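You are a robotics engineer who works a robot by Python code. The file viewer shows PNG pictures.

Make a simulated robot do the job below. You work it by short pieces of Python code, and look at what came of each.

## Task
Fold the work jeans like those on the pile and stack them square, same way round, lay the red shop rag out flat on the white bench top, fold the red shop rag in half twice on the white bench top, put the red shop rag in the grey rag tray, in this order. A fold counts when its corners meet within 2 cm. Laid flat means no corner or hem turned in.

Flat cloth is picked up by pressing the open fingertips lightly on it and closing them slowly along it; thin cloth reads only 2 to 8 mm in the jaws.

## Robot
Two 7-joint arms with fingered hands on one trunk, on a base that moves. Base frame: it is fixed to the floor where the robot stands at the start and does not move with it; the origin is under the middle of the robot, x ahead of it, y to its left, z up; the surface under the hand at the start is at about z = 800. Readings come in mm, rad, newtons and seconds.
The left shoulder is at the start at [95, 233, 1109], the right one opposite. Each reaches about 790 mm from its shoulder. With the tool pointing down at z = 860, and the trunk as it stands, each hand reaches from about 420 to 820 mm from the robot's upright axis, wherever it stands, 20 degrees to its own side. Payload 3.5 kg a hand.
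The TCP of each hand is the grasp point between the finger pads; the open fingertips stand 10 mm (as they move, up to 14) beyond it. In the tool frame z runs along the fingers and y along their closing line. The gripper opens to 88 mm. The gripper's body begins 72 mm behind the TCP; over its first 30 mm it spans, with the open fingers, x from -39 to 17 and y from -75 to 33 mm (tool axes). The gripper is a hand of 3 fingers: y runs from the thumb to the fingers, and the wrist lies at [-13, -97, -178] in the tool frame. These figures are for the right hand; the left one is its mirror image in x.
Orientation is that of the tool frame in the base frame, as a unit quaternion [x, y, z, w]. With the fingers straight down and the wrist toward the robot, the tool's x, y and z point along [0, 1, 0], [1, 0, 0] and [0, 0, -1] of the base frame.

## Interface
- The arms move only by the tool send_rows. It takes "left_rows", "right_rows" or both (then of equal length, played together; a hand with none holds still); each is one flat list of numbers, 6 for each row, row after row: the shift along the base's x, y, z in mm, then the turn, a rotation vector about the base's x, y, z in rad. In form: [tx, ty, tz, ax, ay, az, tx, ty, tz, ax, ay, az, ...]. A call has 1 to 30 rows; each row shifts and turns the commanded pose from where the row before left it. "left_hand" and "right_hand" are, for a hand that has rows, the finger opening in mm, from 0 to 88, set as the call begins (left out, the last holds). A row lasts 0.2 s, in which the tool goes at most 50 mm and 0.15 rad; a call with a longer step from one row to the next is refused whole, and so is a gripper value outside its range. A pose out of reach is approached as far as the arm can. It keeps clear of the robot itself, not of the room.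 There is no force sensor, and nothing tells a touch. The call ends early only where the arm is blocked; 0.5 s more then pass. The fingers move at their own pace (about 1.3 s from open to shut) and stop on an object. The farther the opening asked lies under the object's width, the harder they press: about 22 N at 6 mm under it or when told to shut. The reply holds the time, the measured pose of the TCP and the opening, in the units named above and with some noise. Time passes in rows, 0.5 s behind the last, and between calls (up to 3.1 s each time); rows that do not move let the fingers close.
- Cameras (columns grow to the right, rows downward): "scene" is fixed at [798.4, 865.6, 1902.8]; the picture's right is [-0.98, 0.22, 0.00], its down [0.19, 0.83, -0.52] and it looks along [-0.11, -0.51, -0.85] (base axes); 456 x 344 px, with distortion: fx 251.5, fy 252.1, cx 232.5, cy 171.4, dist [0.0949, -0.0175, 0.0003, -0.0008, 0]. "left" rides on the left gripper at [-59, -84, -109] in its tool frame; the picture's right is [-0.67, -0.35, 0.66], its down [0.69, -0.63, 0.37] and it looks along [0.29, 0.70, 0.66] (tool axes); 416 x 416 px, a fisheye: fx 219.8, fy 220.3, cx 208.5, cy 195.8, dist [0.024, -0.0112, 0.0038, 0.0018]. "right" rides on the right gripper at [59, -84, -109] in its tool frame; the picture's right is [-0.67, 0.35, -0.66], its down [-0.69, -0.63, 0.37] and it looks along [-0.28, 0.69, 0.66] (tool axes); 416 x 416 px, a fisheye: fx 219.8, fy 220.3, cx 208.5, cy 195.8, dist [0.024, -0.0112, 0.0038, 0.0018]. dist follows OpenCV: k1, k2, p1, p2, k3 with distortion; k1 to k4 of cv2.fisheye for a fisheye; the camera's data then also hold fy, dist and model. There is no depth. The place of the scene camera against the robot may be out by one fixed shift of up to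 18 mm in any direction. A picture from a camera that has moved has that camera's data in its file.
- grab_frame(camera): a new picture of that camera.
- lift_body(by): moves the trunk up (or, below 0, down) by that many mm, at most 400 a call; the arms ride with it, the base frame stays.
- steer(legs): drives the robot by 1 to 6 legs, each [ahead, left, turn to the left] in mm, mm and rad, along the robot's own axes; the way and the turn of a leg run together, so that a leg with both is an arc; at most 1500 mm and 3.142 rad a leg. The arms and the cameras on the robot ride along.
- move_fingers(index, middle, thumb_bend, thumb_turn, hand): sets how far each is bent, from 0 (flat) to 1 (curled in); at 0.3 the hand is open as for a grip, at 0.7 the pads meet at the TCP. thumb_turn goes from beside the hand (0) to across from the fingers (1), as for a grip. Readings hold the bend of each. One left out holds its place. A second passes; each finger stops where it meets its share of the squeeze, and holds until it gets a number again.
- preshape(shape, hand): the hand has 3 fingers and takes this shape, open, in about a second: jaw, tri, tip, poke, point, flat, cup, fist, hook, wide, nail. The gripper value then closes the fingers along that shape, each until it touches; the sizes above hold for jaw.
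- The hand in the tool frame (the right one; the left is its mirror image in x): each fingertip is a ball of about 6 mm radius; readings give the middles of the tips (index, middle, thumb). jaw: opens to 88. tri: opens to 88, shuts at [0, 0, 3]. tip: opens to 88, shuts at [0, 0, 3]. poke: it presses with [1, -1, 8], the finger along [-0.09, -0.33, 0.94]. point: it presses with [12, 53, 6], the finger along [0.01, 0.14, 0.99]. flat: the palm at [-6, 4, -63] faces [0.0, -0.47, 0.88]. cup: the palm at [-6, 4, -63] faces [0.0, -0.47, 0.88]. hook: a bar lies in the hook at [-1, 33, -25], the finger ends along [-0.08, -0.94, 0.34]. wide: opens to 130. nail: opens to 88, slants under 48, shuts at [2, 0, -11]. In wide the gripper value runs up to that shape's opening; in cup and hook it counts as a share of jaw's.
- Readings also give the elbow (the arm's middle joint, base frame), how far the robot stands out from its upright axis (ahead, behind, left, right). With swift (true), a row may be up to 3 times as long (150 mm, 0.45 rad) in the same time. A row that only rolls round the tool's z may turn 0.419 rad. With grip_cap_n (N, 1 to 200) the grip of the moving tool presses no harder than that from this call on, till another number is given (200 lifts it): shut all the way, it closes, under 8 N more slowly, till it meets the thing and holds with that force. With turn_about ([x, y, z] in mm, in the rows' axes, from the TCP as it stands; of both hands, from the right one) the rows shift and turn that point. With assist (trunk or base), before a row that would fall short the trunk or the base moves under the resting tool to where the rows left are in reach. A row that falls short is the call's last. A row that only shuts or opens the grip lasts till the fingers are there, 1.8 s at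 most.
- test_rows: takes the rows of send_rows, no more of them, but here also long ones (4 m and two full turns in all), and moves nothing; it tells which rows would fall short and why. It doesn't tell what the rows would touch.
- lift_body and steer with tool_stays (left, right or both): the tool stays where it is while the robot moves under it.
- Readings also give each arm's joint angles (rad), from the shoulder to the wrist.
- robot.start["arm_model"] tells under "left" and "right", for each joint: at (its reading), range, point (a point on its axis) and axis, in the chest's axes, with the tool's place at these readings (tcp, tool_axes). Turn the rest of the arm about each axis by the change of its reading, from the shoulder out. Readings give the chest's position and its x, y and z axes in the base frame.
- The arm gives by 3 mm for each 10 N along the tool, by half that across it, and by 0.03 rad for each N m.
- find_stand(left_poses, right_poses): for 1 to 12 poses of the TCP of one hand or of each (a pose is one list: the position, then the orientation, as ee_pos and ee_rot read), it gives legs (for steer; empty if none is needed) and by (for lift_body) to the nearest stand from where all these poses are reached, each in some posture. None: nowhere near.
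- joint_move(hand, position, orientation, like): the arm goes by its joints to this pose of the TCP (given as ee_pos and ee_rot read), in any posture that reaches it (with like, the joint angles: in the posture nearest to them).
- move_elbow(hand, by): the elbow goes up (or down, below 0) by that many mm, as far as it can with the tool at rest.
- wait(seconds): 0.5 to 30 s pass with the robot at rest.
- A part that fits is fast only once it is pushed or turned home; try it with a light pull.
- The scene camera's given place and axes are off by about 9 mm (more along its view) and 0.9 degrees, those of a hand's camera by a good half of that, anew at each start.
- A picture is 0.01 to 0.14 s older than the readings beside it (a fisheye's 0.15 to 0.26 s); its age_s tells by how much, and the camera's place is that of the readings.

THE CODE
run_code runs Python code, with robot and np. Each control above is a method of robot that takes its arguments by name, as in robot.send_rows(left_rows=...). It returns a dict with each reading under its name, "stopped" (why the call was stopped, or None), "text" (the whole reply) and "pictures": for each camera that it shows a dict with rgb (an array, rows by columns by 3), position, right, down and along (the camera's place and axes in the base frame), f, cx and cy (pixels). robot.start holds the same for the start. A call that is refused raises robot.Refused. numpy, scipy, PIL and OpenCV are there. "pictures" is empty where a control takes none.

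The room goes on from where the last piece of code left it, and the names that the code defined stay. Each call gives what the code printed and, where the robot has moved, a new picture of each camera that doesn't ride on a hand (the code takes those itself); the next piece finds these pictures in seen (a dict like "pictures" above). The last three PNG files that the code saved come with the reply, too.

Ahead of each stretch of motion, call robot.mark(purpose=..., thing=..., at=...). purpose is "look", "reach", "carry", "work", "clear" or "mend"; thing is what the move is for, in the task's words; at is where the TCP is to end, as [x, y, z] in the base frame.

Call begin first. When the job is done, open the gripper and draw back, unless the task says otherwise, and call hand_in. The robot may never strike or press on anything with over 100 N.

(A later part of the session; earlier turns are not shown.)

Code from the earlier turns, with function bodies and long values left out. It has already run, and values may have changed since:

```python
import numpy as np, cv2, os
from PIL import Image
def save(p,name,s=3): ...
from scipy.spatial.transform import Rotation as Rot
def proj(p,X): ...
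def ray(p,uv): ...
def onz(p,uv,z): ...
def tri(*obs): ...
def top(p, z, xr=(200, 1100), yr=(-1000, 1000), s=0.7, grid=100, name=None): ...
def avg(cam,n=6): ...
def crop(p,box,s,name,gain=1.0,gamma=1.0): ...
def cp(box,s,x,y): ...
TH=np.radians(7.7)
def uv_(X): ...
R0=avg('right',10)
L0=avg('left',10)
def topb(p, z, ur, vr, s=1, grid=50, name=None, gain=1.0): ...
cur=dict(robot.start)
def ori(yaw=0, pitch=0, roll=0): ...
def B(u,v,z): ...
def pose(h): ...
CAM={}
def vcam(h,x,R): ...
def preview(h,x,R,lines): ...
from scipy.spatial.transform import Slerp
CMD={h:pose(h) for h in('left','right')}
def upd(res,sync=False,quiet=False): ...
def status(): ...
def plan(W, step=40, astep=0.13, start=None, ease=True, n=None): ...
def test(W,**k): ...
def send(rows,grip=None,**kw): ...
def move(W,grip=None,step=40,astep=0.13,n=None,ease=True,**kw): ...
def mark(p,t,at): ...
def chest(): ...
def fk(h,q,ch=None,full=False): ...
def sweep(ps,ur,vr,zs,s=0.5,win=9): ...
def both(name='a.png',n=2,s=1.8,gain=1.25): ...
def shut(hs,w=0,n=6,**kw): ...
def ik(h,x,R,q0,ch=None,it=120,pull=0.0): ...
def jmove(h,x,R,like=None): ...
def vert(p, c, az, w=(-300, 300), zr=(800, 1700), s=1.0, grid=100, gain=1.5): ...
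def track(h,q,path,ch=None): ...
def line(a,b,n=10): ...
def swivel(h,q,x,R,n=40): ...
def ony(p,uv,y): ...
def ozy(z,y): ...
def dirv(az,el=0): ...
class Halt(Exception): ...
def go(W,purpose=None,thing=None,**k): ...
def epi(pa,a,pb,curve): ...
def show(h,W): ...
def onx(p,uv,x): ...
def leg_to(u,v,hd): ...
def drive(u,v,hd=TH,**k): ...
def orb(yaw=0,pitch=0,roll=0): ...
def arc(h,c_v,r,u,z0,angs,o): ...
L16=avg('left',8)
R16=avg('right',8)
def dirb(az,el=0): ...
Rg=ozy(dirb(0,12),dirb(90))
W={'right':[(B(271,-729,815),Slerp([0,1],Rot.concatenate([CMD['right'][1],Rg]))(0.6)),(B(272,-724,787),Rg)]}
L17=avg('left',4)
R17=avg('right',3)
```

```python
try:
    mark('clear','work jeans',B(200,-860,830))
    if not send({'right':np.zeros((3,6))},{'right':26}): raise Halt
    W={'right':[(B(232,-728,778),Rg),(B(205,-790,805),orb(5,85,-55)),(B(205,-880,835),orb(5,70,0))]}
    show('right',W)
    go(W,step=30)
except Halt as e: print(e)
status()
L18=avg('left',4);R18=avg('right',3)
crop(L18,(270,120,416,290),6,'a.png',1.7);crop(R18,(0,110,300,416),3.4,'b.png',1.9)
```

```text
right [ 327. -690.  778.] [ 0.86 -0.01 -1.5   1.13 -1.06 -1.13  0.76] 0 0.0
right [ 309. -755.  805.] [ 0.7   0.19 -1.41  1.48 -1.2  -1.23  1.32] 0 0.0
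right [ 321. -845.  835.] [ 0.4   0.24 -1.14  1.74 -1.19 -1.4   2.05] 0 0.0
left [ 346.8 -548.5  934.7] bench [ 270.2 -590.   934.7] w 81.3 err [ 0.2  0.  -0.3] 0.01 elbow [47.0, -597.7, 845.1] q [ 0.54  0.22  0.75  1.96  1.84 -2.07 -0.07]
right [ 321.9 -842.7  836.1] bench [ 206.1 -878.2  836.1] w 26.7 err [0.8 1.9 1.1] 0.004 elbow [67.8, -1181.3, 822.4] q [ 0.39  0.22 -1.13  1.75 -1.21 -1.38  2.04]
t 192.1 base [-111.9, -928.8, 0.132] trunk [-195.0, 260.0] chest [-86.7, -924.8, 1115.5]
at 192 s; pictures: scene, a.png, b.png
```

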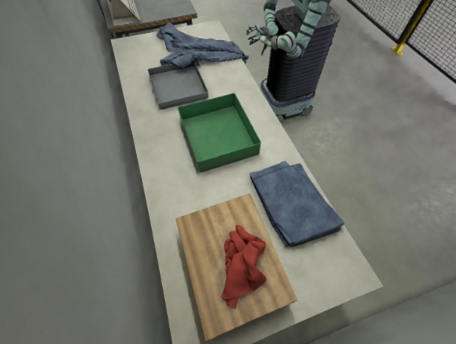

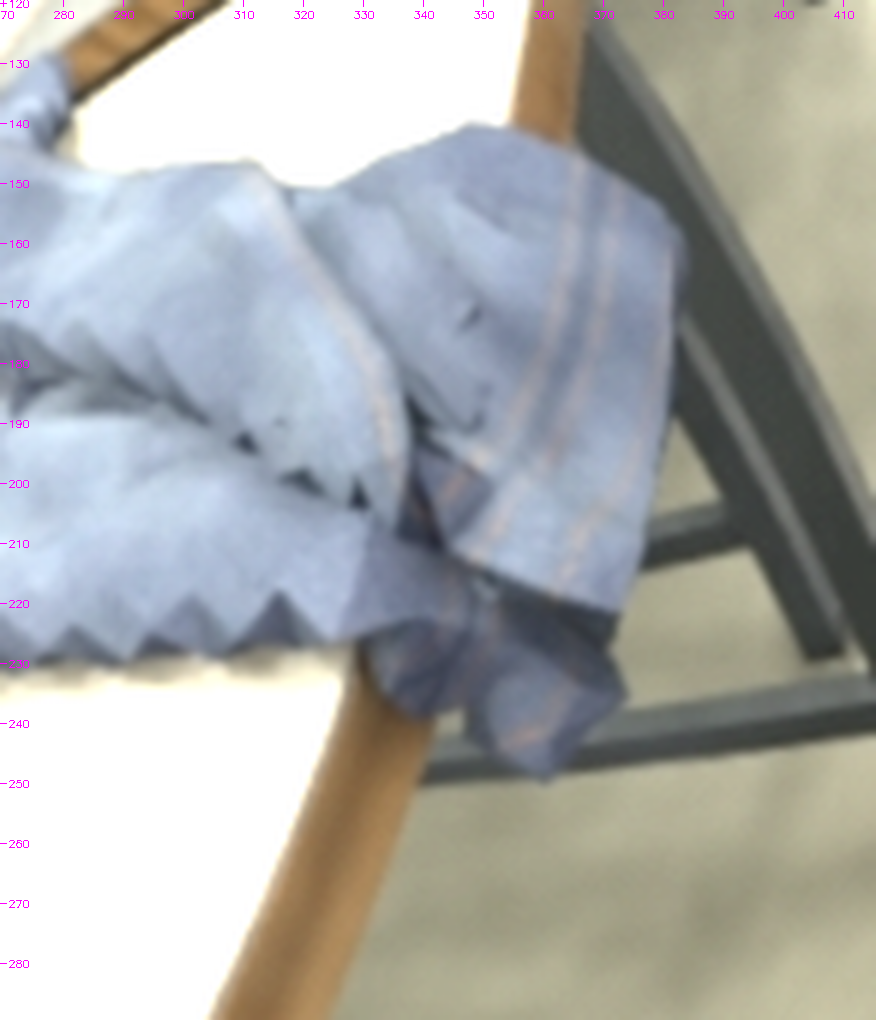

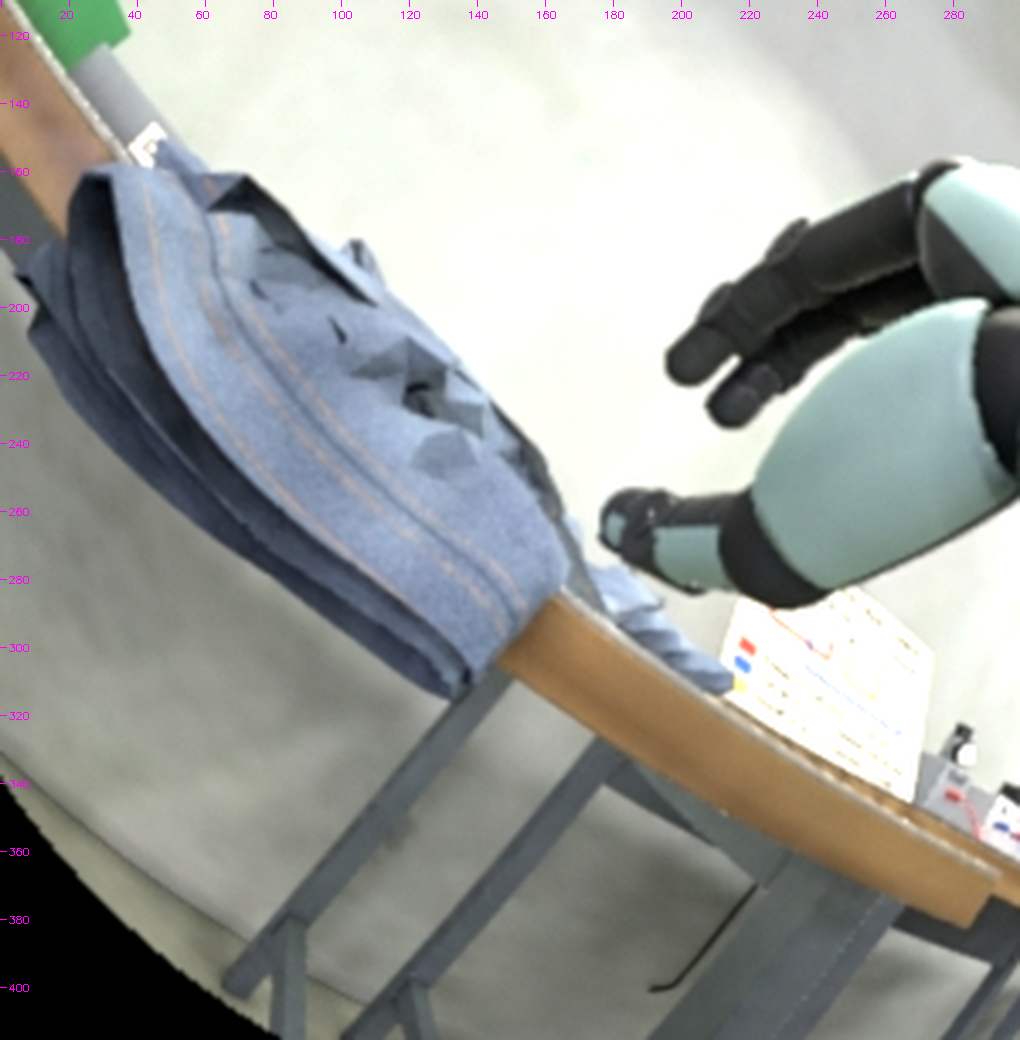

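```python
L18=avg('left',8);R18=avg('right',8)
for nm,a,b in[('a top',(372.5,221.5),(33,159)),('a low',(371,226),(22,162)),('b top',(360,249.5),(8,207)),('b front',(374,235),(15,181)),('centre',(383,158),(138,310)),('centre seam',(367,146),(152,296)),('a seam',(350,215),(52,162))]:
    X,e=tri((L18,a),(R18,b));print(nm,uv_(X),e)
print('edge',[uv_(onz(R18,p,800)) for p in[(163,283),(215,316),(293,368),(38,153),(3,111)]],[uv_(onz(L18,p,800)) for p in[(326,232),(304,288),(355,138)]])
def onu(p,px,u):
    d=ray(p,px);n=np.array([np.cos(TH),np.sin(TH),0]);return uv_(p['position']+d*(u-p['position']@n)/(d@n))
print('lower edge',[onu(R18,p,310) for p in[(146,305),(220,350),(283,382),(18,178)]])
for p in[(33,159),(38,200),(60,237),(100,277),(138,310),(8,207),(30,240),(80,280),(131,315)]: print(p,onu(R18,p,270),onu(R18,p,295))
Image.fromarray(vert(R18,B(285,-820,0),7.7,w=(-160,160),zr=(700,880),s=4,grid=20,gain=2.2)).save('a.png')
```

```text
a top [ 258.7 -728.1  790.9] [9.3, 9.3]
a low [ 261.4 -723.1  784.1] [5.9, 5.9]
b top [ 300.8 -724.   738.6] [7.3, 7.3]
b front [ 267.2 -726.2  765.9] [8.3, 8.3]
centre [ 271.  -890.4  757.7] [3.4, 3.4]
centre seam [ 292.6 -902.8  779.2] [2.1, 2.1]
a seam [ 285.4 -733.2  803.8] [8.6, 8.6]
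edge [array([ 4974.1, -2393.9,   800. ]), array([  520.2, -1125.2,   800. ]), array([ -35.2, -674.9,  800. ]), array([ 168.9, -780.7,  800. ]), array([ 175.5, -741.4,  800. ])] [array([ 312.2, -703.3,  800. ]), array([ 308.8, -623.8,  800. ]), array([ 309.4, -915.9,  800. ])]
lower edge [array([ 310. , -907.9,  763.8]), array([  310. , -1025.2,   762.2]), array([  310. , -1186.8,   753.8]), array([ 310. , -711.6,  771.9])]
(33, 159) [ 270.  -729.3  797.9] [ 295.  -716.5  798.3]
(38, 200) [ 270.  -761.3  776.4] [ 295.  -752.5  774.1]
(60, 237) [ 270.  -798.5  767.5] [ 295.  -794.3  764. ]
(100, 277) [ 270.  -847.1  764.4] [ 295.  -849.   760.6]
(138, 310) [ 270.  -892.   760.7] [ 295.  -899.5  756.5]
(8, 207) [ 270.  -743.3  751.1] [ 295.  -732.2  745.6]
(30, 240) [ 270.  -779.3  746. ] [ 295.  -772.7  739.9]
(80, 280) [ 270.  -835.1  750.6] [ 295.  -835.5  745.1]
(131, 315) [ 270.  -889.6  753. ] [ 295.  -896.9  747.8]
at 192 s; pictures: a.png
```

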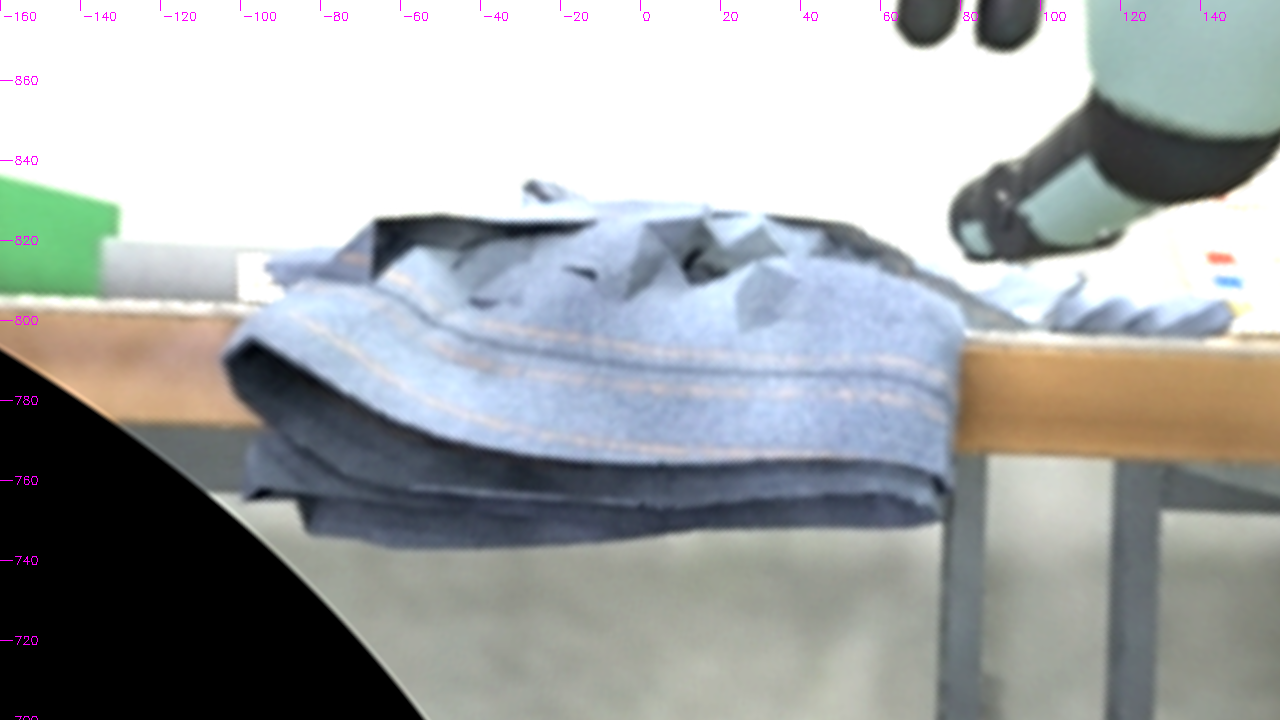

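```python
RL=orb(-24,116);RR=orb(24,116)
def scoop(Rr,v,sg):
    hd=np.array([np.cos(np.radians(24)),sg*np.sin(np.radians(24))])
    f=lambda du,z:B(286+du,v+du*hd[1]/hd[0],z)
    return [(f(-50,768),Rr),(f(14,771),Rr),(f(14,792),Rr),(f(-1,794),Rr)]
WL=scoop(RL,-745,-1);WR=scoop(RR,-878,1)
W={'left':[(B(215,-660,850),orb(-32,80))]+WL,'right':[(B(205,-895,810),orb(14,92))]+WR}
show('left',W);show('right',W);t=test(W)
for h in W: print(uv_(vcam(h,*W[h][-1])['position']),[uv_(W[h][2][0]+W[h][2][1].apply(f)) for f in([0,50,2],[0,-50,1])])
```

```text
left [ 301. -625.  850.] [ 0.29 -0.38  0.96  1.79  2.3  -1.77 -1.12] 0 0.0
left [ 331. -685.  768.] [ 0.46 -0.02  0.77  0.48  2.84 -2.84 -1.29] 167 0.91
left [ 398. -704.  771.] [ 2.95  2.55 -2.55  2.12 -2.4  -1.68 -2.98] 542 1.51
left [ 398. -704.  792.] [ 2.95  2.55 -2.55  2.14 -2.38 -1.68 -2.98] 529 1.5
left [ 382. -700.  794.] [ 2.95  2.55 -2.55  2.14 -2.4  -1.69 -2.98] 515 1.52
right [ 323. -859.  810.] [ 0.47  0.26 -1.19  1.36 -1.59 -1.61  2.72] 0 0.0
right [ 354. -861.  768.] [ 0.67 -0.1  -0.92  0.33 -1.55 -2.49  2.98] 37 0.92
right [ 414. -824.  771.] [ 0.78 -0.15 -0.96  0.23 -1.64 -2.29  2.98] 50 0.8
right [ 414. -824.  792.] [ 0.83 -0.16 -0.93  0.21 -1.59 -2.32  2.98] 43 0.84
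right [ 400. -832.  794.] [ 0.81 -0.13 -0.96  0.26 -1.53 -2.35  2.98] 41 0.85
16 rows: left hand would fall short: row 10, 11, 12, 13 (row 10: the arm would meet the robot's body; short by 6.0 mm and 0.035 rad; another posture of the arm reaches the last pose; with assist the robot looks for a place from which the rows are in reach)
right hand would fall short: row 10, 11, 12, 13, 14 (row 10: joint 7 at its end (1 is at the shoulder); short by 12.0 mm and 0.087 rad; the last pose is in reach with the trunk moved by -100.0 mm; with assist the robot looks for a place from which the rows are in reach)
left fingertips at the last pose, as now bent (base frame): [[368.0, -701.0, 834.0], [368.0, -686.0, 837.0], [404.0, -706.0, 753.0]]
right fingertips at the last pose, as now bent (base frame): [[392.0, -830.0, 812.0], [400.0, -841.0, 813.0], [409.0, -825.0, 777.0]]
[ 205.1 -773.6  671.5] [array([ 281.6, -743. ,  816.8]), array([ 320.8, -760.5,  726.5])]
[ 203.9 -850.6  669. ] [array([ 281.6, -880. ,  816.8]), array([ 320.8, -862.5,  726.5])]
at 192 s; pictures: scene
```

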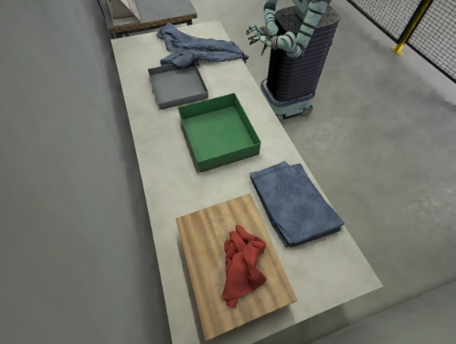

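```python
mark('reach','work jeans',B(286,-745,794))
res=upd(robot.lift_body(by=-150,tool_stays='both'),sync=True);print(res['text'].split('\n')[-1]);status()
show('left',W);show('right',W);t=test(W)
```

```text
chest axes: [[0.8965, 0.1161, -0.4276], [-0.1291, 0.9916, -0.0015], [0.4239, 0.0565, 0.904]]
left [ 347.4 -550.1  936.5] bench [ 270.6 -591.7  936.5] w 81.3 err [0. 0. 0.] 0.0 elbow [104.3, -444.3, 760.9] q [ 0.79  0.86  0.79  2.18  2.2  -1.96  0.55]
right [ 320.  -840.9  836.8] bench [ 204.4 -876.2  836.8] w 26.7 err [0. 0. 0.] 0.0 elbow [127.1, -1125.2, 626.7] q [ 0.64  0.1  -1.12  2.35 -0.97 -1.47  1.27]
t 194.9 base [-111.9, -928.8, 0.132] trunk [-45.0, 410.0] chest [-9.9, -914.7, 940.9]
left [ 301. -625.  850.] [ 0.49 -0.33  0.97  2.49  2.13 -1.55 -0.51] 9 0.03
left [ 331. -685.  768.] [ 0.29 -0.38  0.49  1.88  2.84 -1.6  -1.74] 15 0.13
left [ 398. -704.  771.] [ 0.48 -0.38  0.49  1.71  2.84 -1.52 -1.87] 3 0.03
left [ 398. -704.  792.] [ 0.47 -0.38  0.44  1.78  2.83 -1.42 -1.9 ] 0 0.0
left [ 382. -700.  794.] [ 0.41 -0.38  0.42  1.84  2.84 -1.42 -1.88] 0 0.0
right [ 323. -859.  810.] [ 0.7   0.45 -1.18  2.2  -1.42 -1.35  1.91] 0 0.0
right [ 354. -861.  768.] [ 0.82  0.46 -1.15  1.7  -1.77 -1.67  2.76] 0 0.0
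right [ 414. -824.  771.] [ 0.95  0.35 -1.08  1.46 -1.73 -1.65  2.87] 0 0.0
right [ 414. -824.  792.] [ 0.97  0.37 -1.08  1.54 -1.72 -1.6   2.8 ] 0 0.0
right [ 400. -832.  794.] [ 0.94  0.4  -1.09  1.61 -1.72 -1.59  2.76] 0 0.0
16 rows: left hand would fall short: row 11, 12, 13 (row 11: the arm would meet the robot's body; short by 12.0 mm and 0.07 rad; another posture of the arm reaches the last pose; with assist the robot looks for a place from which the rows are in reach)
left fingertips at the last pose, as now bent (base frame): [[367.0, -700.0, 833.0], [368.0, -685.0, 835.0], [403.0, -705.0, 751.0]]
right fingertips at the last pose, as now bent (base frame): [[394.0, -833.0, 811.0], [402.0, -845.0, 812.0], [410.0, -829.0, 776.0]]
at 195 s; pictures: scene
```

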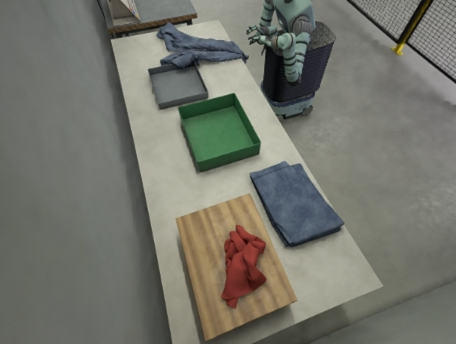

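```python
Wl1=[(B(215,-670,870),orb(-5,55)),(B(205,-700,805),orb(0,95))]+WL
show('left',{'left':Wl1});t=test({'left':Wl1})
t=test({'left':[(B(215,-660,850),orb(-32,80))]+WL})
Wl2=[(B(230,-650,880),orb(5,50,20)),(B(205,-700,805),orb(5,92,15))]+WL
show('left',{'left':Wl2});t=test({'left':Wl2})
```

```text
left [ 303. -635.  870.] [-1.13  1.48  1.14  2.49 -0.12 -1.36  2.3 ] 235 0.54
left [ 297. -666.  805.] [-1.13  2.55  1.11  2.48 -0.48 -2.84  2.98] 225 0.69
left [ 331. -685.  768.] [-1.13  2.55  1.4   2.17 -0.94 -2.84  2.98] 322 1.05
left [ 398. -704.  771.] [-1.13  2.55  1.56  2.1  -0.89 -2.84  2.98] 376 1.17
left [ 398. -704.  792.] [-1.13  2.55  1.55  2.11 -0.85 -2.84  2.98] 356 1.12
left [ 382. -700.  794.] [-1.13  2.55  1.52  2.13 -0.86 -2.84  2.98] 340 1.09
20 rows: left hand would fall short: row 3, 4, 5, 6, 7, 8, 9, 10, 11, 12 (row 3: joint 4 at its end (1 is at the shoulder); short by 14.0 mm and 0.07 rad; another posture of the arm reaches the last pose; with assist the robot looks for a place from which the rows are in reach)
left fingertips at the last pose, as now bent (base frame): [[367.0, -700.0, 833.0], [368.0, -686.0, 836.0], [403.0, -705.0, 751.0]]
16 rows: left hand would fall short: row 11, 12, 13 (row 11: the arm would meet the robot's body; short by 12.0 mm and 0.07 rad; another posture of the arm reaches the last pose; with assist the robot looks for a place from which the rows are in reach)
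left fingertips at the last pose, as now bent (base frame): [[367.0, -700.0, 833.0], [368.0, -685.0, 835.0], [403.0, -705.0, 751.0]]
left [ 315. -613.  880.] [-1.13  1.82  1.41  2.49  0.56 -1.92  2.14] 181 0.48
left [ 297. -666.  805.] [-1.13  2.55  0.96  2.48 -0.24 -2.84  2.92] 162 0.44
left [ 331. -685.  768.] [-1.13  2.55  1.4   2.17 -0.94 -2.84  2.98] 322 1.05
left [ 398. -704.  771.] [-1.13  2.55  1.56  2.1  -0.89 -2.84  2.98] 376 1.17
left [ 398. -704.  792.] [-1.13  2.55  1.55  2.11 -0.85 -2.84  2.98] 356 1.12
left [ 382. -700.  794.] [-1.13  2.55  1.52  2.13 -0.86 -2.84  2.98] 340 1.09
23 rows: left hand would fall short: row 4, 5, 6, 7, 8, 9, 10, 11, 12, 13, 14 (row 4: joint 4 at its end (1 is at the shoulder); short by 11.0 mm and 0.122 rad; another posture of the arm reaches the last pose; with assist the robot looks for a place from which the rows are in reach)
left fingertips at the last pose, as now bent (base frame): [[367.0, -699.0, 833.0], [368.0, -685.0, 836.0], [403.0, -705.0, 752.0]]
at 195 s; pictures: scene
```

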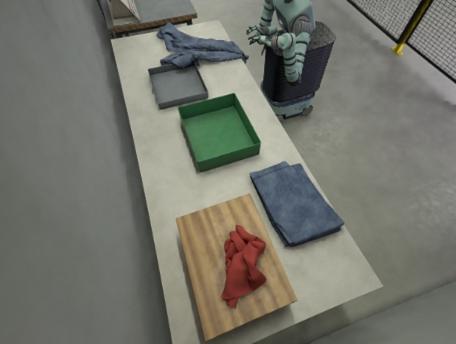

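```python
mark('reach','work jeans',B(286,-745,794))
res=drive(-275,-815,tool_stays='right');status()
WL=scoop(RL,-745,-1);WR=scoop(RR,-878,1)
W={'left':[(B(215,-650,840),orb(-30,82))]+WL,'right':[(B(205,-895,810),orb(14,92))]+WR}
show('left',W);show('right',W);t=test(W)
```

```text
base at [-270.2 -833.9    0. ] 0.125 cut short: leg 1
left [ 304.9 -478.3  934.9] bench [ 238.1 -514.8  934.9] w 81.3 err [0. 0. 0.] 0.0 elbow [64.7, -369.0, 757.2] q [ 0.79  0.86  0.79  2.18  2.2  -1.96  0.54]
right [ 319.3 -842.4  836.5] bench [ 203.6 -877.6  836.5] w 26.7 err [0. 0. 0.] 0.0 elbow [93.3, -1126.4, 636.2] q [ 0.6   0.33 -0.91  2.52 -0.81 -1.36  1.26]
t 197.6 base [-156.0, -862.6, 0.125] trunk [-44.0, 410.0] chest [-54.4, -844.7, 940.3]
left [ 300. -615.  840.] [ 0.32 -0.38  0.51  2.48  1.85 -1.19 -0.87] 0 0.0
left [ 331. -685.  768.] [ 0.33 -0.38  0.26  1.75  2.84 -1.49 -2.04] 10 0.09
left [ 398. -704.  771.] [ 0.57 -0.38  0.34  1.54  2.84 -1.47 -2.13] 4 0.05
left [ 398. -704.  792.] [ 0.55 -0.38  0.28  1.61  2.84 -1.36 -2.17] 1 0.01
left [ 382. -700.  794.] [ 0.49 -0.38  0.25  1.68  2.84 -1.35 -2.15] 1 0.01
right [ 323. -859.  810.] [ 0.57  0.65 -0.94  2.28 -1.46 -1.19  2.06] 0 0.0
right [ 354. -861.  768.] [ 0.71  0.6  -0.93  1.73 -1.84 -1.6   2.97] 0 0.0
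right [ 414. -824.  771.] [ 0.99  0.56 -1.1   1.5  -1.57 -1.75  2.98] 1 0.04
right [ 414. -824.  792.] [ 1.01  0.59 -1.1   1.58 -1.56 -1.71  2.95] 0 0.0
right [ 400. -832.  794.] [ 0.98  0.63 -1.11  1.65 -1.56 -1.71  2.92] 0 0.0
16 rows: left hand would fall short: row 9, 10, 11, 12, 13, 14 (row 9: joint 1, 2 at its end (1 is at the shoulder); short by 15.0 mm and 0.07 rad; another posture of the arm reaches the last pose; with assist the robot looks for a place from which the rows are in reach)
left fingertips at the last pose, as now bent (base frame): [[367.0, -702.0, 835.0], [367.0, -687.0, 838.0], [403.0, -707.0, 754.0]]
right fingertips at the last pose, as now bent (base frame): [[394.0, -831.0, 812.0], [402.0, -842.0, 812.0], [410.0, -826.0, 776.0]]
at 198 s; pictures: scene
```

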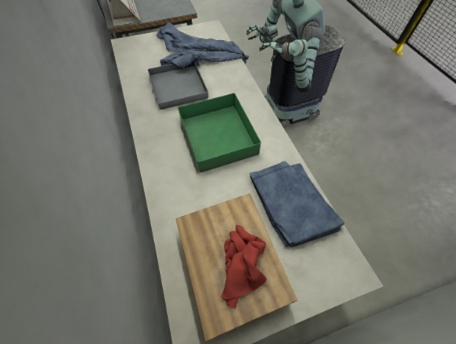

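```python
for via in[[(B(290,-620,900),orb(-5,62)),(B(245,-690,815),orb(5,92))],[(B(285,-640,895),orb(0,65)),(B(240,-715,800),orb(0,95))],[(B(280,-640,890),orb(-10,70)),(B(240,-720,800),orb(-5,95))]]:
    Wl=via+WL;show('left',{'left':Wl[:3]});t=test({'left':Wl})
```

```text
left [ 370. -576.  900.] [ 0.62  0.37  0.09  2.49  0.35 -1.26  0.68] 50 0.12
left [ 335. -651.  815.] [ 0.06 -0.38 -0.16  2.23 -0.58  0.46 -0.09] 0 0.0
left [ 331. -685.  768.] [ 0.3  -0.04 -0.09  1.75 -0.56  1.28 -0.07] 0 0.0
21 rows: left hand would fall short: row 10, 11, 12, 13, 14, 15, 16, 17, 19 (row 10: joint 1, 2, 7 at its end (1 is at the shoulder); short by 20.0 mm and 0.07 rad; another posture of the arm reaches the last pose; with assist the robot looks for a place from which the rows are in reach)
left fingertips at the last pose, as now bent (base frame): [[367.0, -702.0, 835.0], [367.0, -687.0, 838.0], [403.0, -707.0, 754.0]]
left [ 368. -596.  895.] [ 0.6   0.3  -0.09  2.49  0.02 -1.23  0.74] 51 0.12
left [ 334. -676.  800.] [ 0.05 -0.38 -0.17  2.14 -0.68  0.63 -0.05] 0 0.0
left [ 331. -685.  768.] [ 0.29 -0.09 -0.06  1.75 -0.63  1.29 -0.03] 0 0.0
21 rows: left hand would fall short: row 7, 8, 9, 10, 11, 16, 17, 18 (row 7: joint 1, 4 at its end (1 is at the shoulder); short by 14.0 mm and 0.087 rad; another posture of the arm reaches the last pose; with assist the robot looks for a place from which the rows are in reach)
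left fingertips at the last pose, as now bent (base frame): [[367.0, -701.0, 835.0], [367.0, -687.0, 838.0], [403.0, -707.0, 754.0]]
left [ 363. -597.  890.] [ 0.49  0.1   0.11  2.49  0.41 -0.88  0.21] 42 0.09
left [ 334. -681.  800.] [ 0.11 -0.12 -0.26  2.16 -0.2   0.53 -0.34] 0 0.0
left [ 331. -685.  768.] [ 0.32  0.14 -0.25  1.76 -0.3   1.25 -0.28] 0 0.0
19 rows: left hand would fall short: row 9, 10, 11, 12, 13, 14, 15, 16, 17 (row 9: joint 1, 2 at its end (1 is at the shoulder); short by 8.0 mm and 0.017 rad; another posture of the arm reaches the last pose; with assist the robot looks for a place from which the rows are in reach)
left fingertips at the last pose, as now bent (base frame): [[367.0, -701.0, 835.0], [368.0, -687.0, 838.0], [403.0, -707.0, 754.0]]
at 198 s; pictures: scene
```

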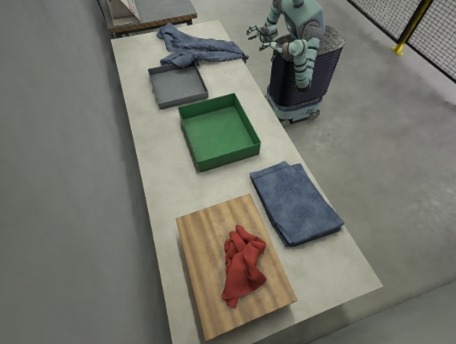

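```python
ql=np.array(cur['left_joint angles'])
for x,Rr in[(B(205,-715,815),orb(-14,90)),(B(215,-690,840),orb(-14,80))]:
  for q0 in([0.57,0.65,-0.94,2.28,-1.46,-1.19,2.06],[0.5,0.9,-0.8,2.3,-0.6,0.6,0.6],[0.5,0.9,-0.9,2.3,1.0,0.8,-0.6]):
    q,e,a=ik('left',x,Rr,q0);print(q.round(2),round(e),[uv_(fk('left',ql+(q-ql)*s)[0]).round().tolist() for s in np.linspace(0,1,7)])
    q2,e,a=track('left',q,line((x,Rr),WL[0])+line(WL[0],WL[1]));print('   ->',q2.round(2),round(e))
```

```text
[ 0.47  0.83 -0.83  2.39 -1.39 -1.18  2.14] 0 [[234.0, -516.0, 939.0], [301.0, -508.0, 874.0], [339.0, -498.0, 824.0], [353.0, -506.0, 802.0], [340.0, -549.0, 802.0], [294.0, -625.0, 809.0], [205.0, -715.0, 815.0]]
   -> [ 0.94  0.66 -1.06  1.56 -1.57 -1.77  2.98] 3
[ 0.   -0.02 -0.27  2.37 -0.37  0.32  0.09] 0 [[234.0, -516.0, 939.0], [284.0, -541.0, 879.0], [315.0, -562.0, 822.0], [320.0, -587.0, 779.0], [301.0, -620.0, 764.0], [261.0, -664.0, 777.0], [205.0, -715.0, 815.0]]
   -> [ 0.52 -0.02 -0.11  1.54 -0.46  1.26 -0.18] 0
[ 0.26  0.59 -0.59  2.38  1.05  0.8  -1.43] 0 [[234.0, -516.0, 939.0], [259.0, -584.0, 913.0], [276.0, -643.0, 887.0], [280.0, -688.0, 864.0], [268.0, -716.0, 846.0], [243.0, -725.0, 831.0], [205.0, -715.0, 815.0]]
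   -> [ 0.74  0.5  -0.73  1.55  0.3   1.49 -0.87] 0
[ 0.36  0.83 -0.56  2.49 -1.02 -0.96  1.79] 36 [[234.0, -516.0, 939.0], [291.0, -512.0, 883.0], [326.0, -507.0, 839.0], [339.0, -515.0, 814.0], [330.0, -548.0, 806.0], [296.0, -607.0, 807.0], [233.0, -680.0, 810.0]]
   -> [ 0.94  0.66 -1.06  1.56 -1.57 -1.77  2.98] 3
[ 0.09  0.13 -0.22  2.49 -0.28 -0.18  0.38] 32 [[234.0, -516.0, 939.0], [278.0, -537.0, 881.0], [305.0, -558.0, 827.0], [311.0, -583.0, 789.0], [298.0, -614.0, 773.0], [269.0, -651.0, 781.0], [226.0, -692.0, 811.0]]
   -> [ 0.52 -0.05 -0.08  1.54 -0.53  1.27 -0.14] 0
[ 0.25  0.64 -0.43  2.49  1.71  0.7  -1.89] 35 [[234.0, -516.0, 939.0], [240.0, -592.0, 922.0], [241.0, -652.0, 911.0], [242.0, -692.0, 903.0], [243.0, -708.0, 889.0], [243.0, -702.0, 860.0], [231.0, -684.0, 809.0]]
   -> [ 0.71  0.46 -0.67  1.55  0.25  1.45 -0.81] 0
at 198 s; pictures: none, as the robot has not moved
```

```python
res=upd(robot.move_elbow(hand='left',by=160));status()
for via in[[(B(250,-620,890),orb(-25,70)),(B(215,-700,815),orb(-16,95))],[(B(270,-630,895),orb(-15,68)),(B(225,-705,810),orb(-8,95))]]:
    Wl=via+WL;show('left',{'left':Wl[:4]});t=test({'left':Wl})
```

```text
left [ 305.3 -478.4  934.7] bench [ 238.4 -515.   934.7] w 81.3 err [ 0.4 -0.1 -0.2] 0.0 elbow [-96.8, -304.5, 913.2] q [-0.15  1.46  0.99  2.14  2.31 -0.85 -0.12]
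right [ 319.4 -842.5  836.2] bench [ 203.6 -877.7  836.2] w 26.7 err [ 0.1 -0.1 -0.3] 0.0 elbow [94.8, -1127.8, 638.2] q [ 0.59  0.34 -0.91  2.52 -0.82 -1.36  1.27]
t 199.3 base [-155.9, -862.7, 0.125] trunk [-44.0, 410.0] chest [-53.0, -844.8, 940.8]
left [ 331. -581.  890.] [ 0.26  0.75  0.21  2.49  0.43 -0.48  0.7 ] 38 0.08
left [ 307. -665.  815.] [ 0.06  0.04 -0.19  2.29 -0.33  0.47  0.09] 0 0.0
left [ 331. -685.  768.] [ 0.3   0.03 -0.16  1.76 -0.46  1.26 -0.16] 0 0.0
left [ 398. -704.  771.] [ 0.52 -0.01 -0.12  1.54 -0.45  1.26 -0.19] 0 0.0
17 rows: left hand would fall short: row 9, 10, 11, 12, 13, 14, 15 (row 9: joint 1, 2 at its end (1 is at the shoulder); short by 14.0 mm and 0.052 rad; another posture of the arm reaches the last pose; with assist the robot looks for a place from which the rows are in reach)
left fingertips at the last pose, as now bent (base frame): [[367.0, -701.0, 835.0], [367.0, -687.0, 838.0], [403.0, -706.0, 754.0]]
left [ 352. -588.  895.] [ 0.41  0.89 -0.    2.49  0.02 -0.88  1.24] 56 0.12
left [ 317. -668.  810.] [ 0.01 -0.38 -0.09  2.24 -0.99  0.67  0.4 ] 0 0.0
left [ 331. -685.  768.] [ 0.29 -0.24  0.08  1.75 -0.85  1.36  0.11] 0 0.0
left [ 398. -704.  771.] [ 0.52 -0.24  0.13  1.54 -0.84  1.35  0.05] 0 0.0
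18 rows: left hand would fall short: row 9, 10, 11, 12, 13, 14, 15, 16 (row 9: joint 1, 2 at its end (1 is at the shoulder); short by 14.0 mm and 0.035 rad; another posture of the arm reaches the last pose; with assist the robot looks for a place from which the rows are in reach)
left fingertips at the last pose, as now bent (base frame): [[367.0, -701.0, 835.0], [368.0, -687.0, 838.0], [403.0, -707.0, 753.0]]
at 199 s; pictures: scene
```

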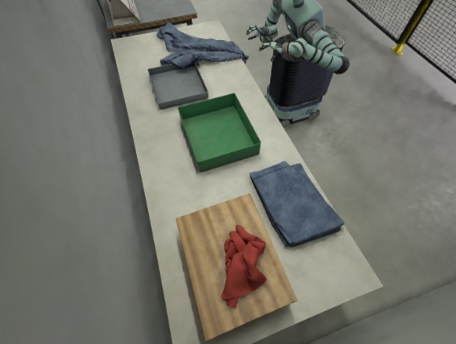

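```python
import io,contextlib
def qt(W,**k):
    with contextlib.redirect_stdout(io.StringIO()): t=test(W,**k)
    return ' | '.join(s[:170] for s in t.split('\n') if 'fingertips' not in s)
vs=[[(B(245,-620,900),orb(-30,40)),(B(240,-700,875),orb(0,55)),(B(215,-720,810),orb(0,90))],
    [(B(255,-620,900),orb(-25,35)),(B(250,-700,885),orb(10,50)),(B(220,-715,810),orb(12,92))],
    [(B(245,-620,900),orb(-30,40,15)),(B(240,-700,875),orb(-10,55,30)),(B(215,-720,810),orb(-10,92,25))],
    [(B(235,-640,870),orb(-38,70))]]
for i,via in enumerate(vs):
    for p,hd in[(116,24),(106,24),(108,15)]:
        print(i,p,hd,qt({'left':via+scoop(orb(-hd,p),-745,-1)}))
```

```text
0 116 24 left hand would fall short: row 4, 5, 6, 7, 8, 9, 10, 11, 12, 13, 18, 19 (row 4: joint 4 at its end (1 is at the shoulder); short by 9.0 mm and 0.035 rad; another posture
0 106 24 left hand would fall short: row 4, 5, 6, 7, 8, 9, 10, 11, 12, 13, 17 (row 4: joint 4 at its end (1 is at the shoulder); short by 9.0 mm and 0.035 rad; another posture of 
0 108 15 left hand would fall short: row 4, 5, 6, 7, 8, 9, 10, 11, 12, 13 (row 4: joint 4 at its end (1 is at the shoulder); short by 12.0 mm and 0.052 rad; another posture of the
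1 116 24 left hand would fall short: row 5, 6, 7, 8, 9, 10, 11, 12, 13, 14, 15, 21, 22 (row 5: joint 4 at its end (1 is at the shoulder); short by 18.0 mm and 0.105 rad; another p
1 106 24 left hand would fall short: row 5, 6, 7, 8, 9, 10, 11, 12, 13, 14, 15, 20, 21 (row 5: joint 4 at its end (1 is at the shoulder); short by 19.0 mm and 0.122 rad; another p
1 108 15 left hand would fall short: row 5, 6, 7, 8, 9, 10, 11, 12, 13, 14, 15 (row 5: joint 4 at its end (1 is at the shoulder); short by 19.0 mm and 0.122 rad; another posture o
2 116 24 left hand would fall short: row 4, 5, 6, 7, 8, 9, 10, 11, 16, 17, 18, 19 (row 4: joint 4 at its end (1 is at the shoulder); short by 24.0 mm and 0.087 rad; another postur
2 106 24 left hand would fall short: row 4, 5, 6, 7, 8, 9, 10, 11, 16, 17, 18 (row 4: joint 4 at its end (1 is at the shoulder); short by 25.0 mm and 0.105 rad; another posture of
2 108 15 left hand would fall short: row 4, 5, 6, 7, 8, 9, 10, 11, 16, 17, 18 (row 4: joint 4 at its end (1 is at the shoulder); short by 23.0 mm and 0.087 rad; another posture of
3 116 24 every row is in reach
3 106 24 every row is in reach
3 108 15 every row is in reach
at 199 s; pictures: scene
```

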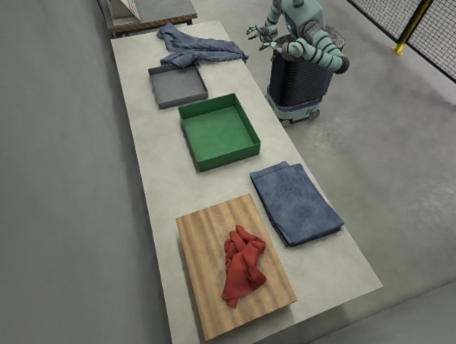

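```python
def scoop(Rr,v,sg):
    hd=np.array([np.cos(np.radians(24)),sg*np.sin(np.radians(24))])
    f=lambda du,z:B(286+du,v+du*hd[1]/hd[0],z)
    return [(f(-56,768),Rr),(f(14,771),Rr),(f(14,792),Rr),(f(-1,794),Rr)]
WL=scoop(RL,-745,-1);WR=scoop(RR,-878,1)
W={'left':[(B(228,-640,868),orb(-38,70)),WL[0]],'right':[(B(207,-893,810),orb(14,90)),WR[0]]}
try: go(W,'reach','work jeans',grip={'left':88,'right':88})
except Halt as e: print(e)
status()
L19,R19=both(n=4,gain=1.9)
Image.fromarray(np.vstack([vert(p,B(290,-820,0),7.7,w=(-160,160),zr=(710,850),s=3.5,grid=20,gain=2.4) for p in(L19,R19)])).save('b.png')
```

```text
left [ 323.6 -684.8  767.6] bench [ 228.9 -722.   767.6] w 86.2 err [-0.8 -2.  -0.4] 0.005 elbow [-56.6, -544.2, 623.2] q [ 0.33  0.25 -0.35  1.8  -0.16  1.26 -0.43]
right [ 349.6 -864.   768.7] bench [ 230.7 -903.1  768.7] w 81.8 err [ 0.7 -0.   0.7] 0.004 elbow [141.0, -1190.8, 669.3] q [ 0.69  0.61 -0.93  1.77 -1.86 -1.6   2.96]
t 202.3 base [-155.9, -862.7, 0.125] trunk [-44.0, 410.0] chest [-52.7, -845.8, 938.7]
at 204 s; pictures: scene, a.png, b.png
```

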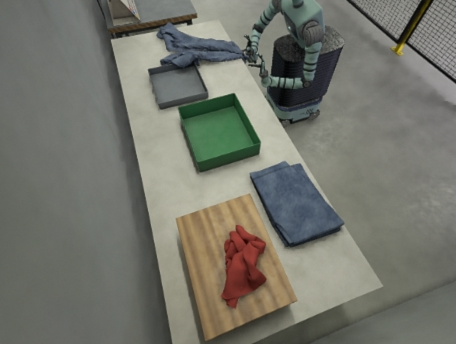

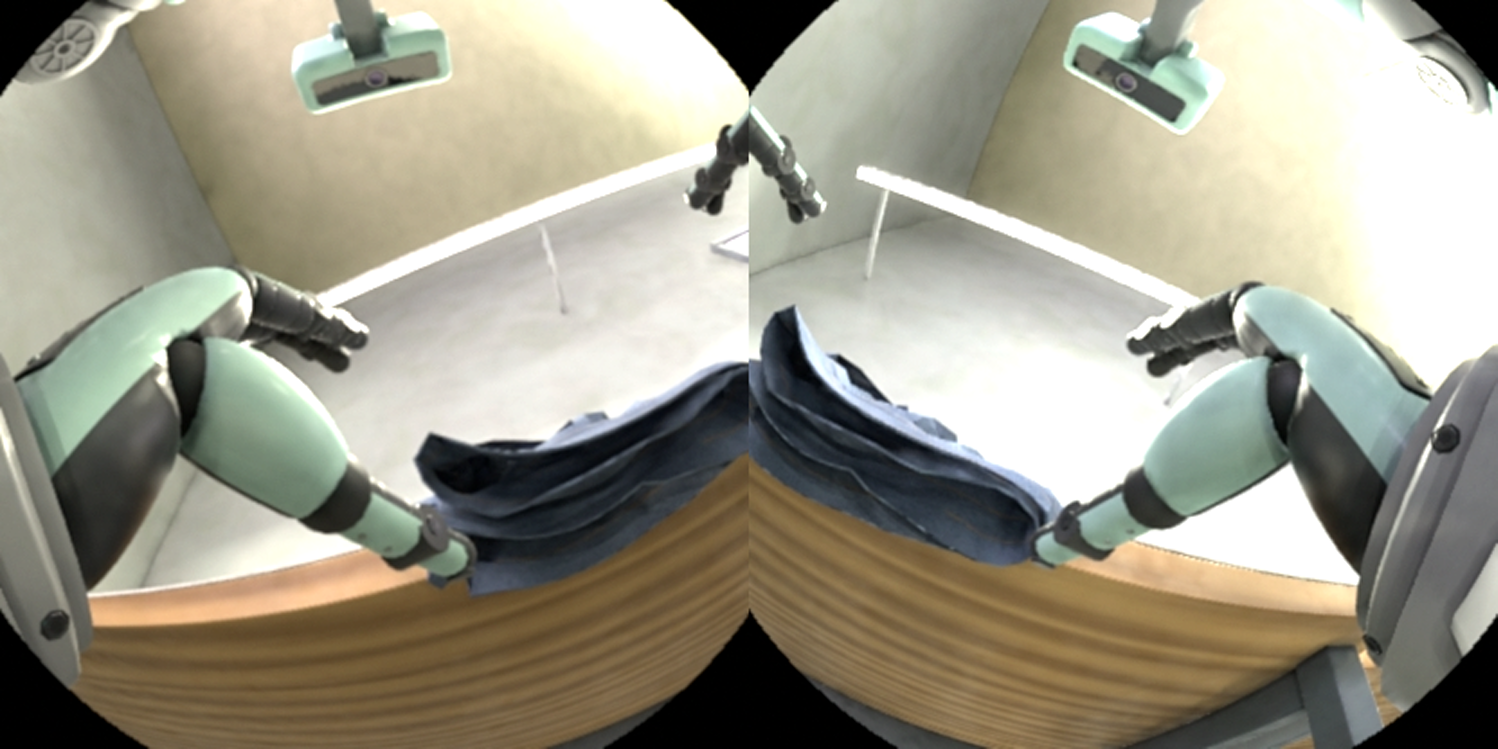

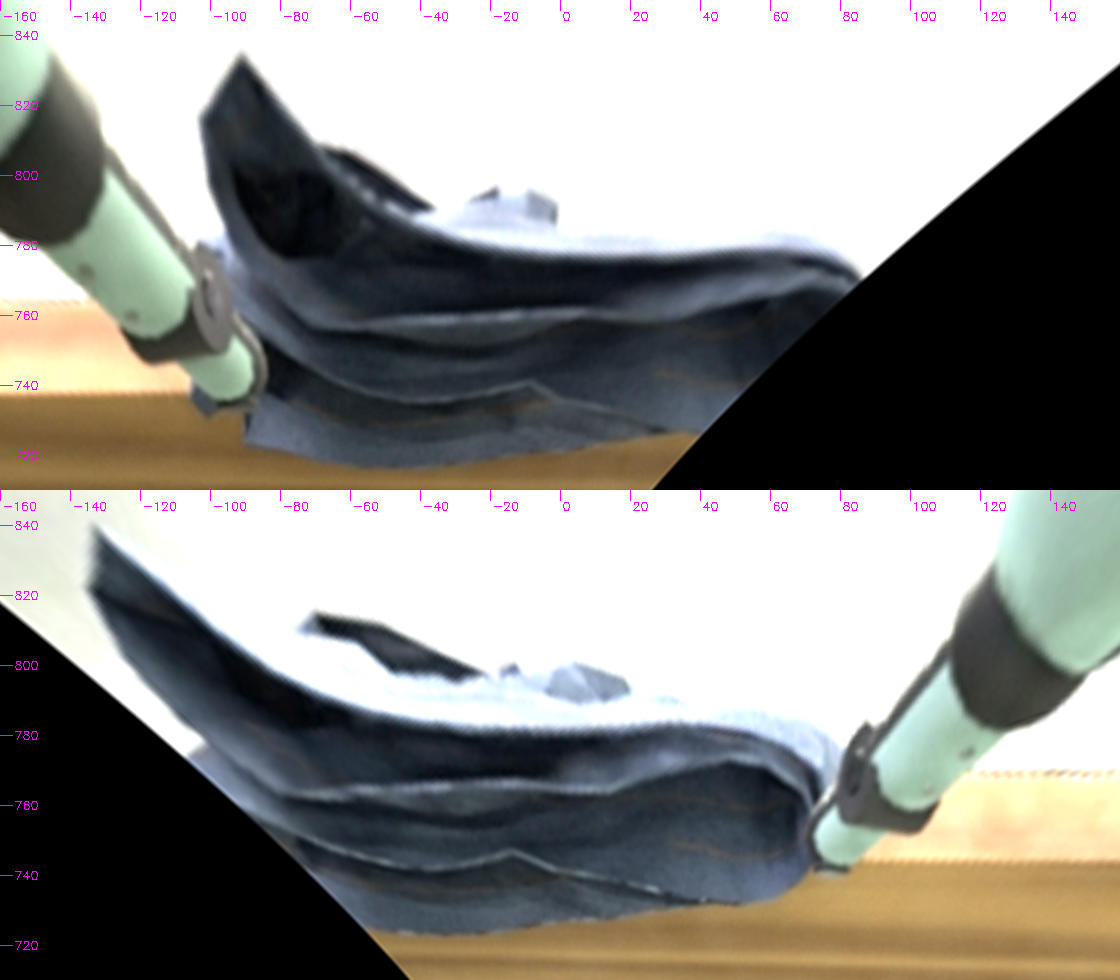

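```python
e18=[(8,207),(17,223),(30,240),(55,262),(80,280),(105,299),(131,315)]
for px in[(470/1.8,594/1.8),(520/1.8,588/1.8),(570/1.8,571/1.8),(620/1.8,543/1.8)]:
    c,(X,e)=epi(L19,px,R18,e18);print('L',uv_(X),e,onu(L19,px,295),onu(L19,px,305))
for px in[(110/1.8,527/1.8),(160/1.8,540/1.8),(210/1.8,552/1.8),(255/1.8,565/1.8),(280/1.8,560/1.8)]:
    c,(X,e)=epi(R19,px,R18,e18);print('R',uv_(X),e,onu(R19,px,295),onu(R19,px,305))
print('a tip',[uv_(tri((L19,(431/1.8,433/1.8)),(R19,(45/1.8,306/1.8)))[0])],[uv_(tri((L19,(431/1.8,433/1.8)),(R18,(33,159)))[0])])
print('wood',onu(L19,(250/1.8,615/1.8),310),onu(L19,(250/1.8,579/1.8),310),onu(R19,(500/1.8,600/1.8),310),onu(R19,(500/1.8,567/1.8),310))
```

```text
L [ 317.6 -725.8  740. ] [0.1, 0.1] [ 295.  -729.2  726.8] [ 305.  -727.7  732.6]
L [ 320.  -748.1  735.5] [0.0, 0.0] [ 295.  -748.5  721.8] [ 305.  -748.4  727.3]
L [ 320.7 -772.   734.2] [0.2, 0.2] [ 295.  -768.6  720.5] [ 305.  -769.9  725.8]
L [ 319.9 -798.2  736. ] [0.2, 0.2] [ 295.  -791.   722.4] [ 305.  -793.8  727.9]
R [ 316.6 -815.4  738.3] [0.2, 0.2] [ 295.  -822.9  726.1] [ 305.  -819.3  731.7]
R [ 312.2 -839.8  741.4] [0.1, 0.1] [ 295.  -843.5  731.2] [ 305.  -841.3  737.1]
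R [ 307.2 -862.7  743.1] [0.3, 0.3] [ 295.  -863.9  735.5] [ 305.  -863.1  741.8]
R [ 306.1 -883.6  744.5] [0.1, 0.1] [ 295.  -882.9  737.4] [ 305.  -883.5  743.8]
R [ 298.8 -892.8  746.7] [0.1, 0.1] [ 295.  -892.4  744.1] [ 305.  -893.6  751. ]
a tip [array([ 256.5, -734.7,  789.4])] [array([ 263.5, -733.2,  797.7])]
wood [ 310.  -607.1  751.5] [ 310.  -601.   778.1] [  310.  -1020.1   762.4] [  310.  -1026.1   788.2]
at 204 s; pictures: none, as the robot has not moved
```

```python
def tipview(h,p,tips,box,s=6):
    x,R=pose(h);q=vcam(h,np.zeros(3),Rot.identity())
    im=cv2.resize(np.clip(np.asarray(p['rgb'])[box[1]:box[3],box[0]:box[2]]*1.5,0,255).astype(np.uint8),None,fx=s,fy=s,interpolation=cv2.INTER_CUBIC)
    for f in tips:
        u=(proj(q,f)-box[:2]+0.5)*s;r=6/np.linalg.norm(np.array(f)-q['position'])*220*s;print(h,f,proj(q,f).round(1))
        cv2.circle(im,(int(u[0]),int(u[1])),int(r),(255,0,0),1)
    return im
a=tipview('left',L0,robot.start['left_fingertips'],np.array([165,165,285,335]));b=tipview('right',R0,robot.start['right_fingertips'],np.array([135,165,255,335]))
Image.fromarray(np.hstack([a,b])).save('a.png')
for h,p in(('left',L19),('right',R19)):
    x,R=pose(h);print(h,CAM[h]['position'].round(1),R.inv().apply(p['position']-x).round(1),np.degrees(np.arccos(CAM[h]['along']@R.inv().apply(p['along']))))
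```

```text
left [-4.7, 49.6, 1.4] [195.8 188.2]
left [8.5, 49.8, 3.2] [187.1 199.7]
left [-0.4, -49.5, 0.8] [245.5 301.8]
right [5.6, 48.5, 0.7] [218.9 187.3]
right [-8.8, 50.1, 3.3] [228.4 199.1]
right [0.0, -49.9, 1.2] [169.3 299.6]
left [ -59.1  -83.3 -108.7] [ -58.3  -84.9 -108.9] 0.6294773052242666
code85:12: RuntimeWarning: invalid value encountered in arccos
  x,R=pose(h);print(h,CAM[h]['position'].round(1),R.inv().apply(p['position']-x).round(1),np.degrees(np.arccos(CAM[h]['along']@R.inv().apply(p['along']))))
right [  58.4  -84.8 -111.2] [  58.8  -84.4 -111.4] nan
at 204 s; pictures: a.png
```

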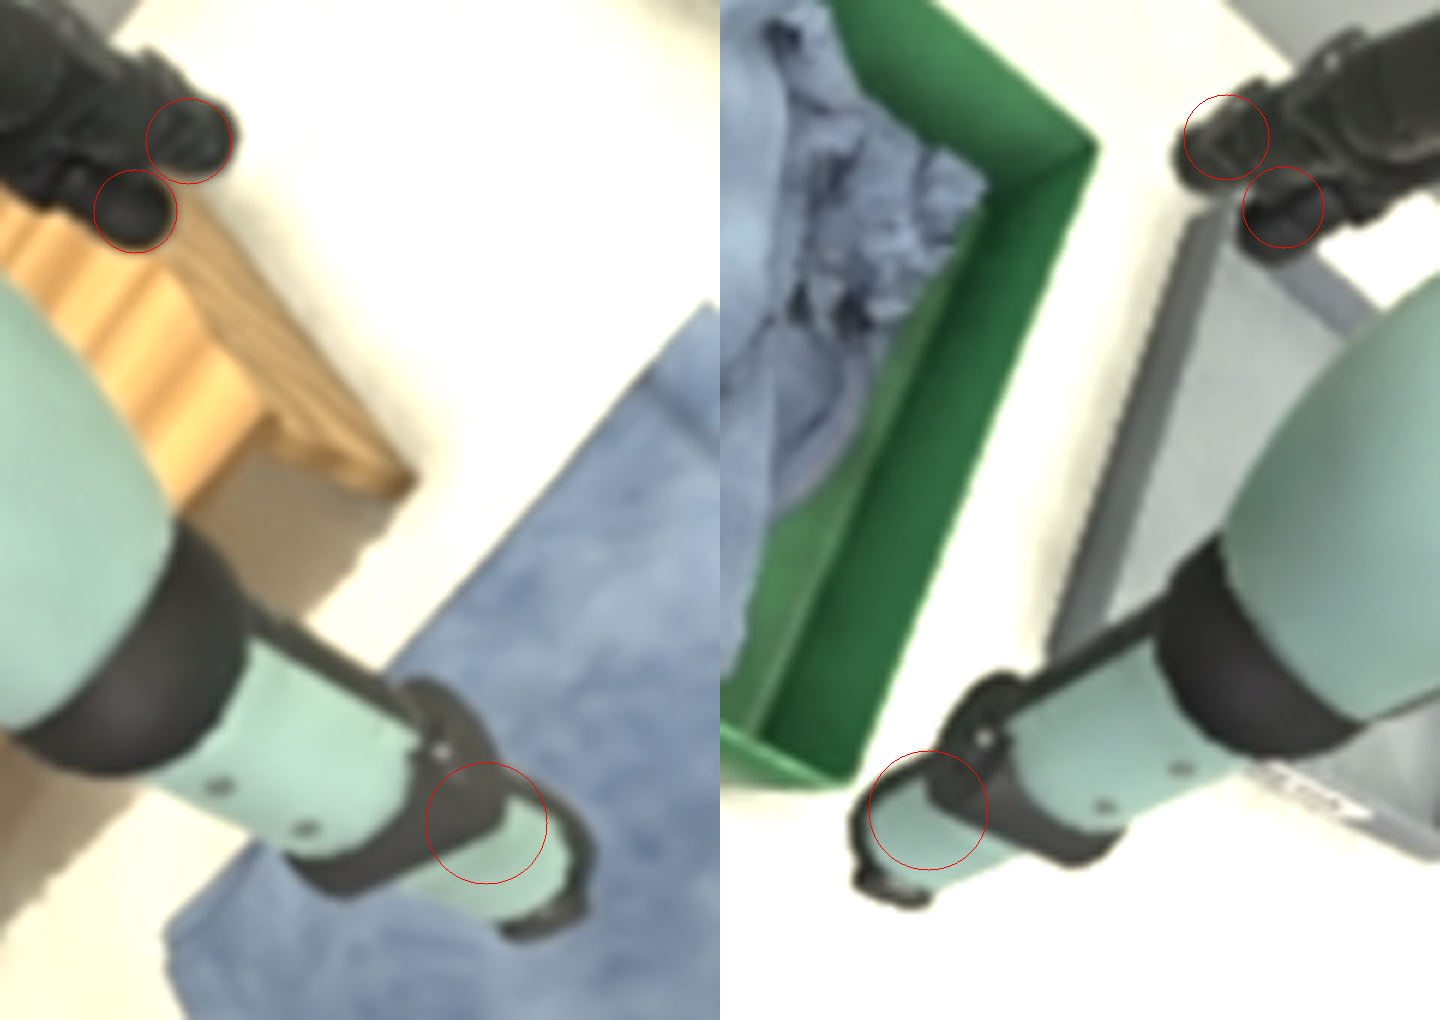

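```python
def along(v0,sg,u,z): return B(u,v0+sg*(u-286)*np.tan(np.radians(24)),z)
W={'left':[(along(-746,-1,u,z),RL) for u,z in[(268,760),(307,763),(307,783),(282,787)]],
   'right':[(along(-877,1,u,z),RR) for u,z in[(266,769),(301,772),(301,792),(283,793)]]}
try: go(W,'reach','work jeans',step=15,ease=False)
except Halt as e: print(e)
status()
L20,R20=both(n=2,gain=2.0)
```

```text
left [ 378.9 -701.3  786.4] bench [ 281.5 -745.7  786.4] w 86.2 err [-0.3 -1.6 -0.6] 0.003 elbow [-1.5, -552.7, 627.0] q [ 0.5   0.23 -0.36  1.7  -0.07  1.18 -0.45]
right [ 398.2 -832.   792.6] bench [ 283.1 -877.9  792.6] w 81.8 err [ 0.1  0.5 -0.4] 0.005 elbow [194.0, -1166.6, 689.3] q [ 0.89  0.59 -1.    1.67 -1.7  -1.59  2.91]
t 208.2 base [-155.9, -862.7, 0.125] trunk [-44.0, 410.0] chest [-52.7, -845.9, 939.2]
at 209 s; pictures: scene, a.png
```

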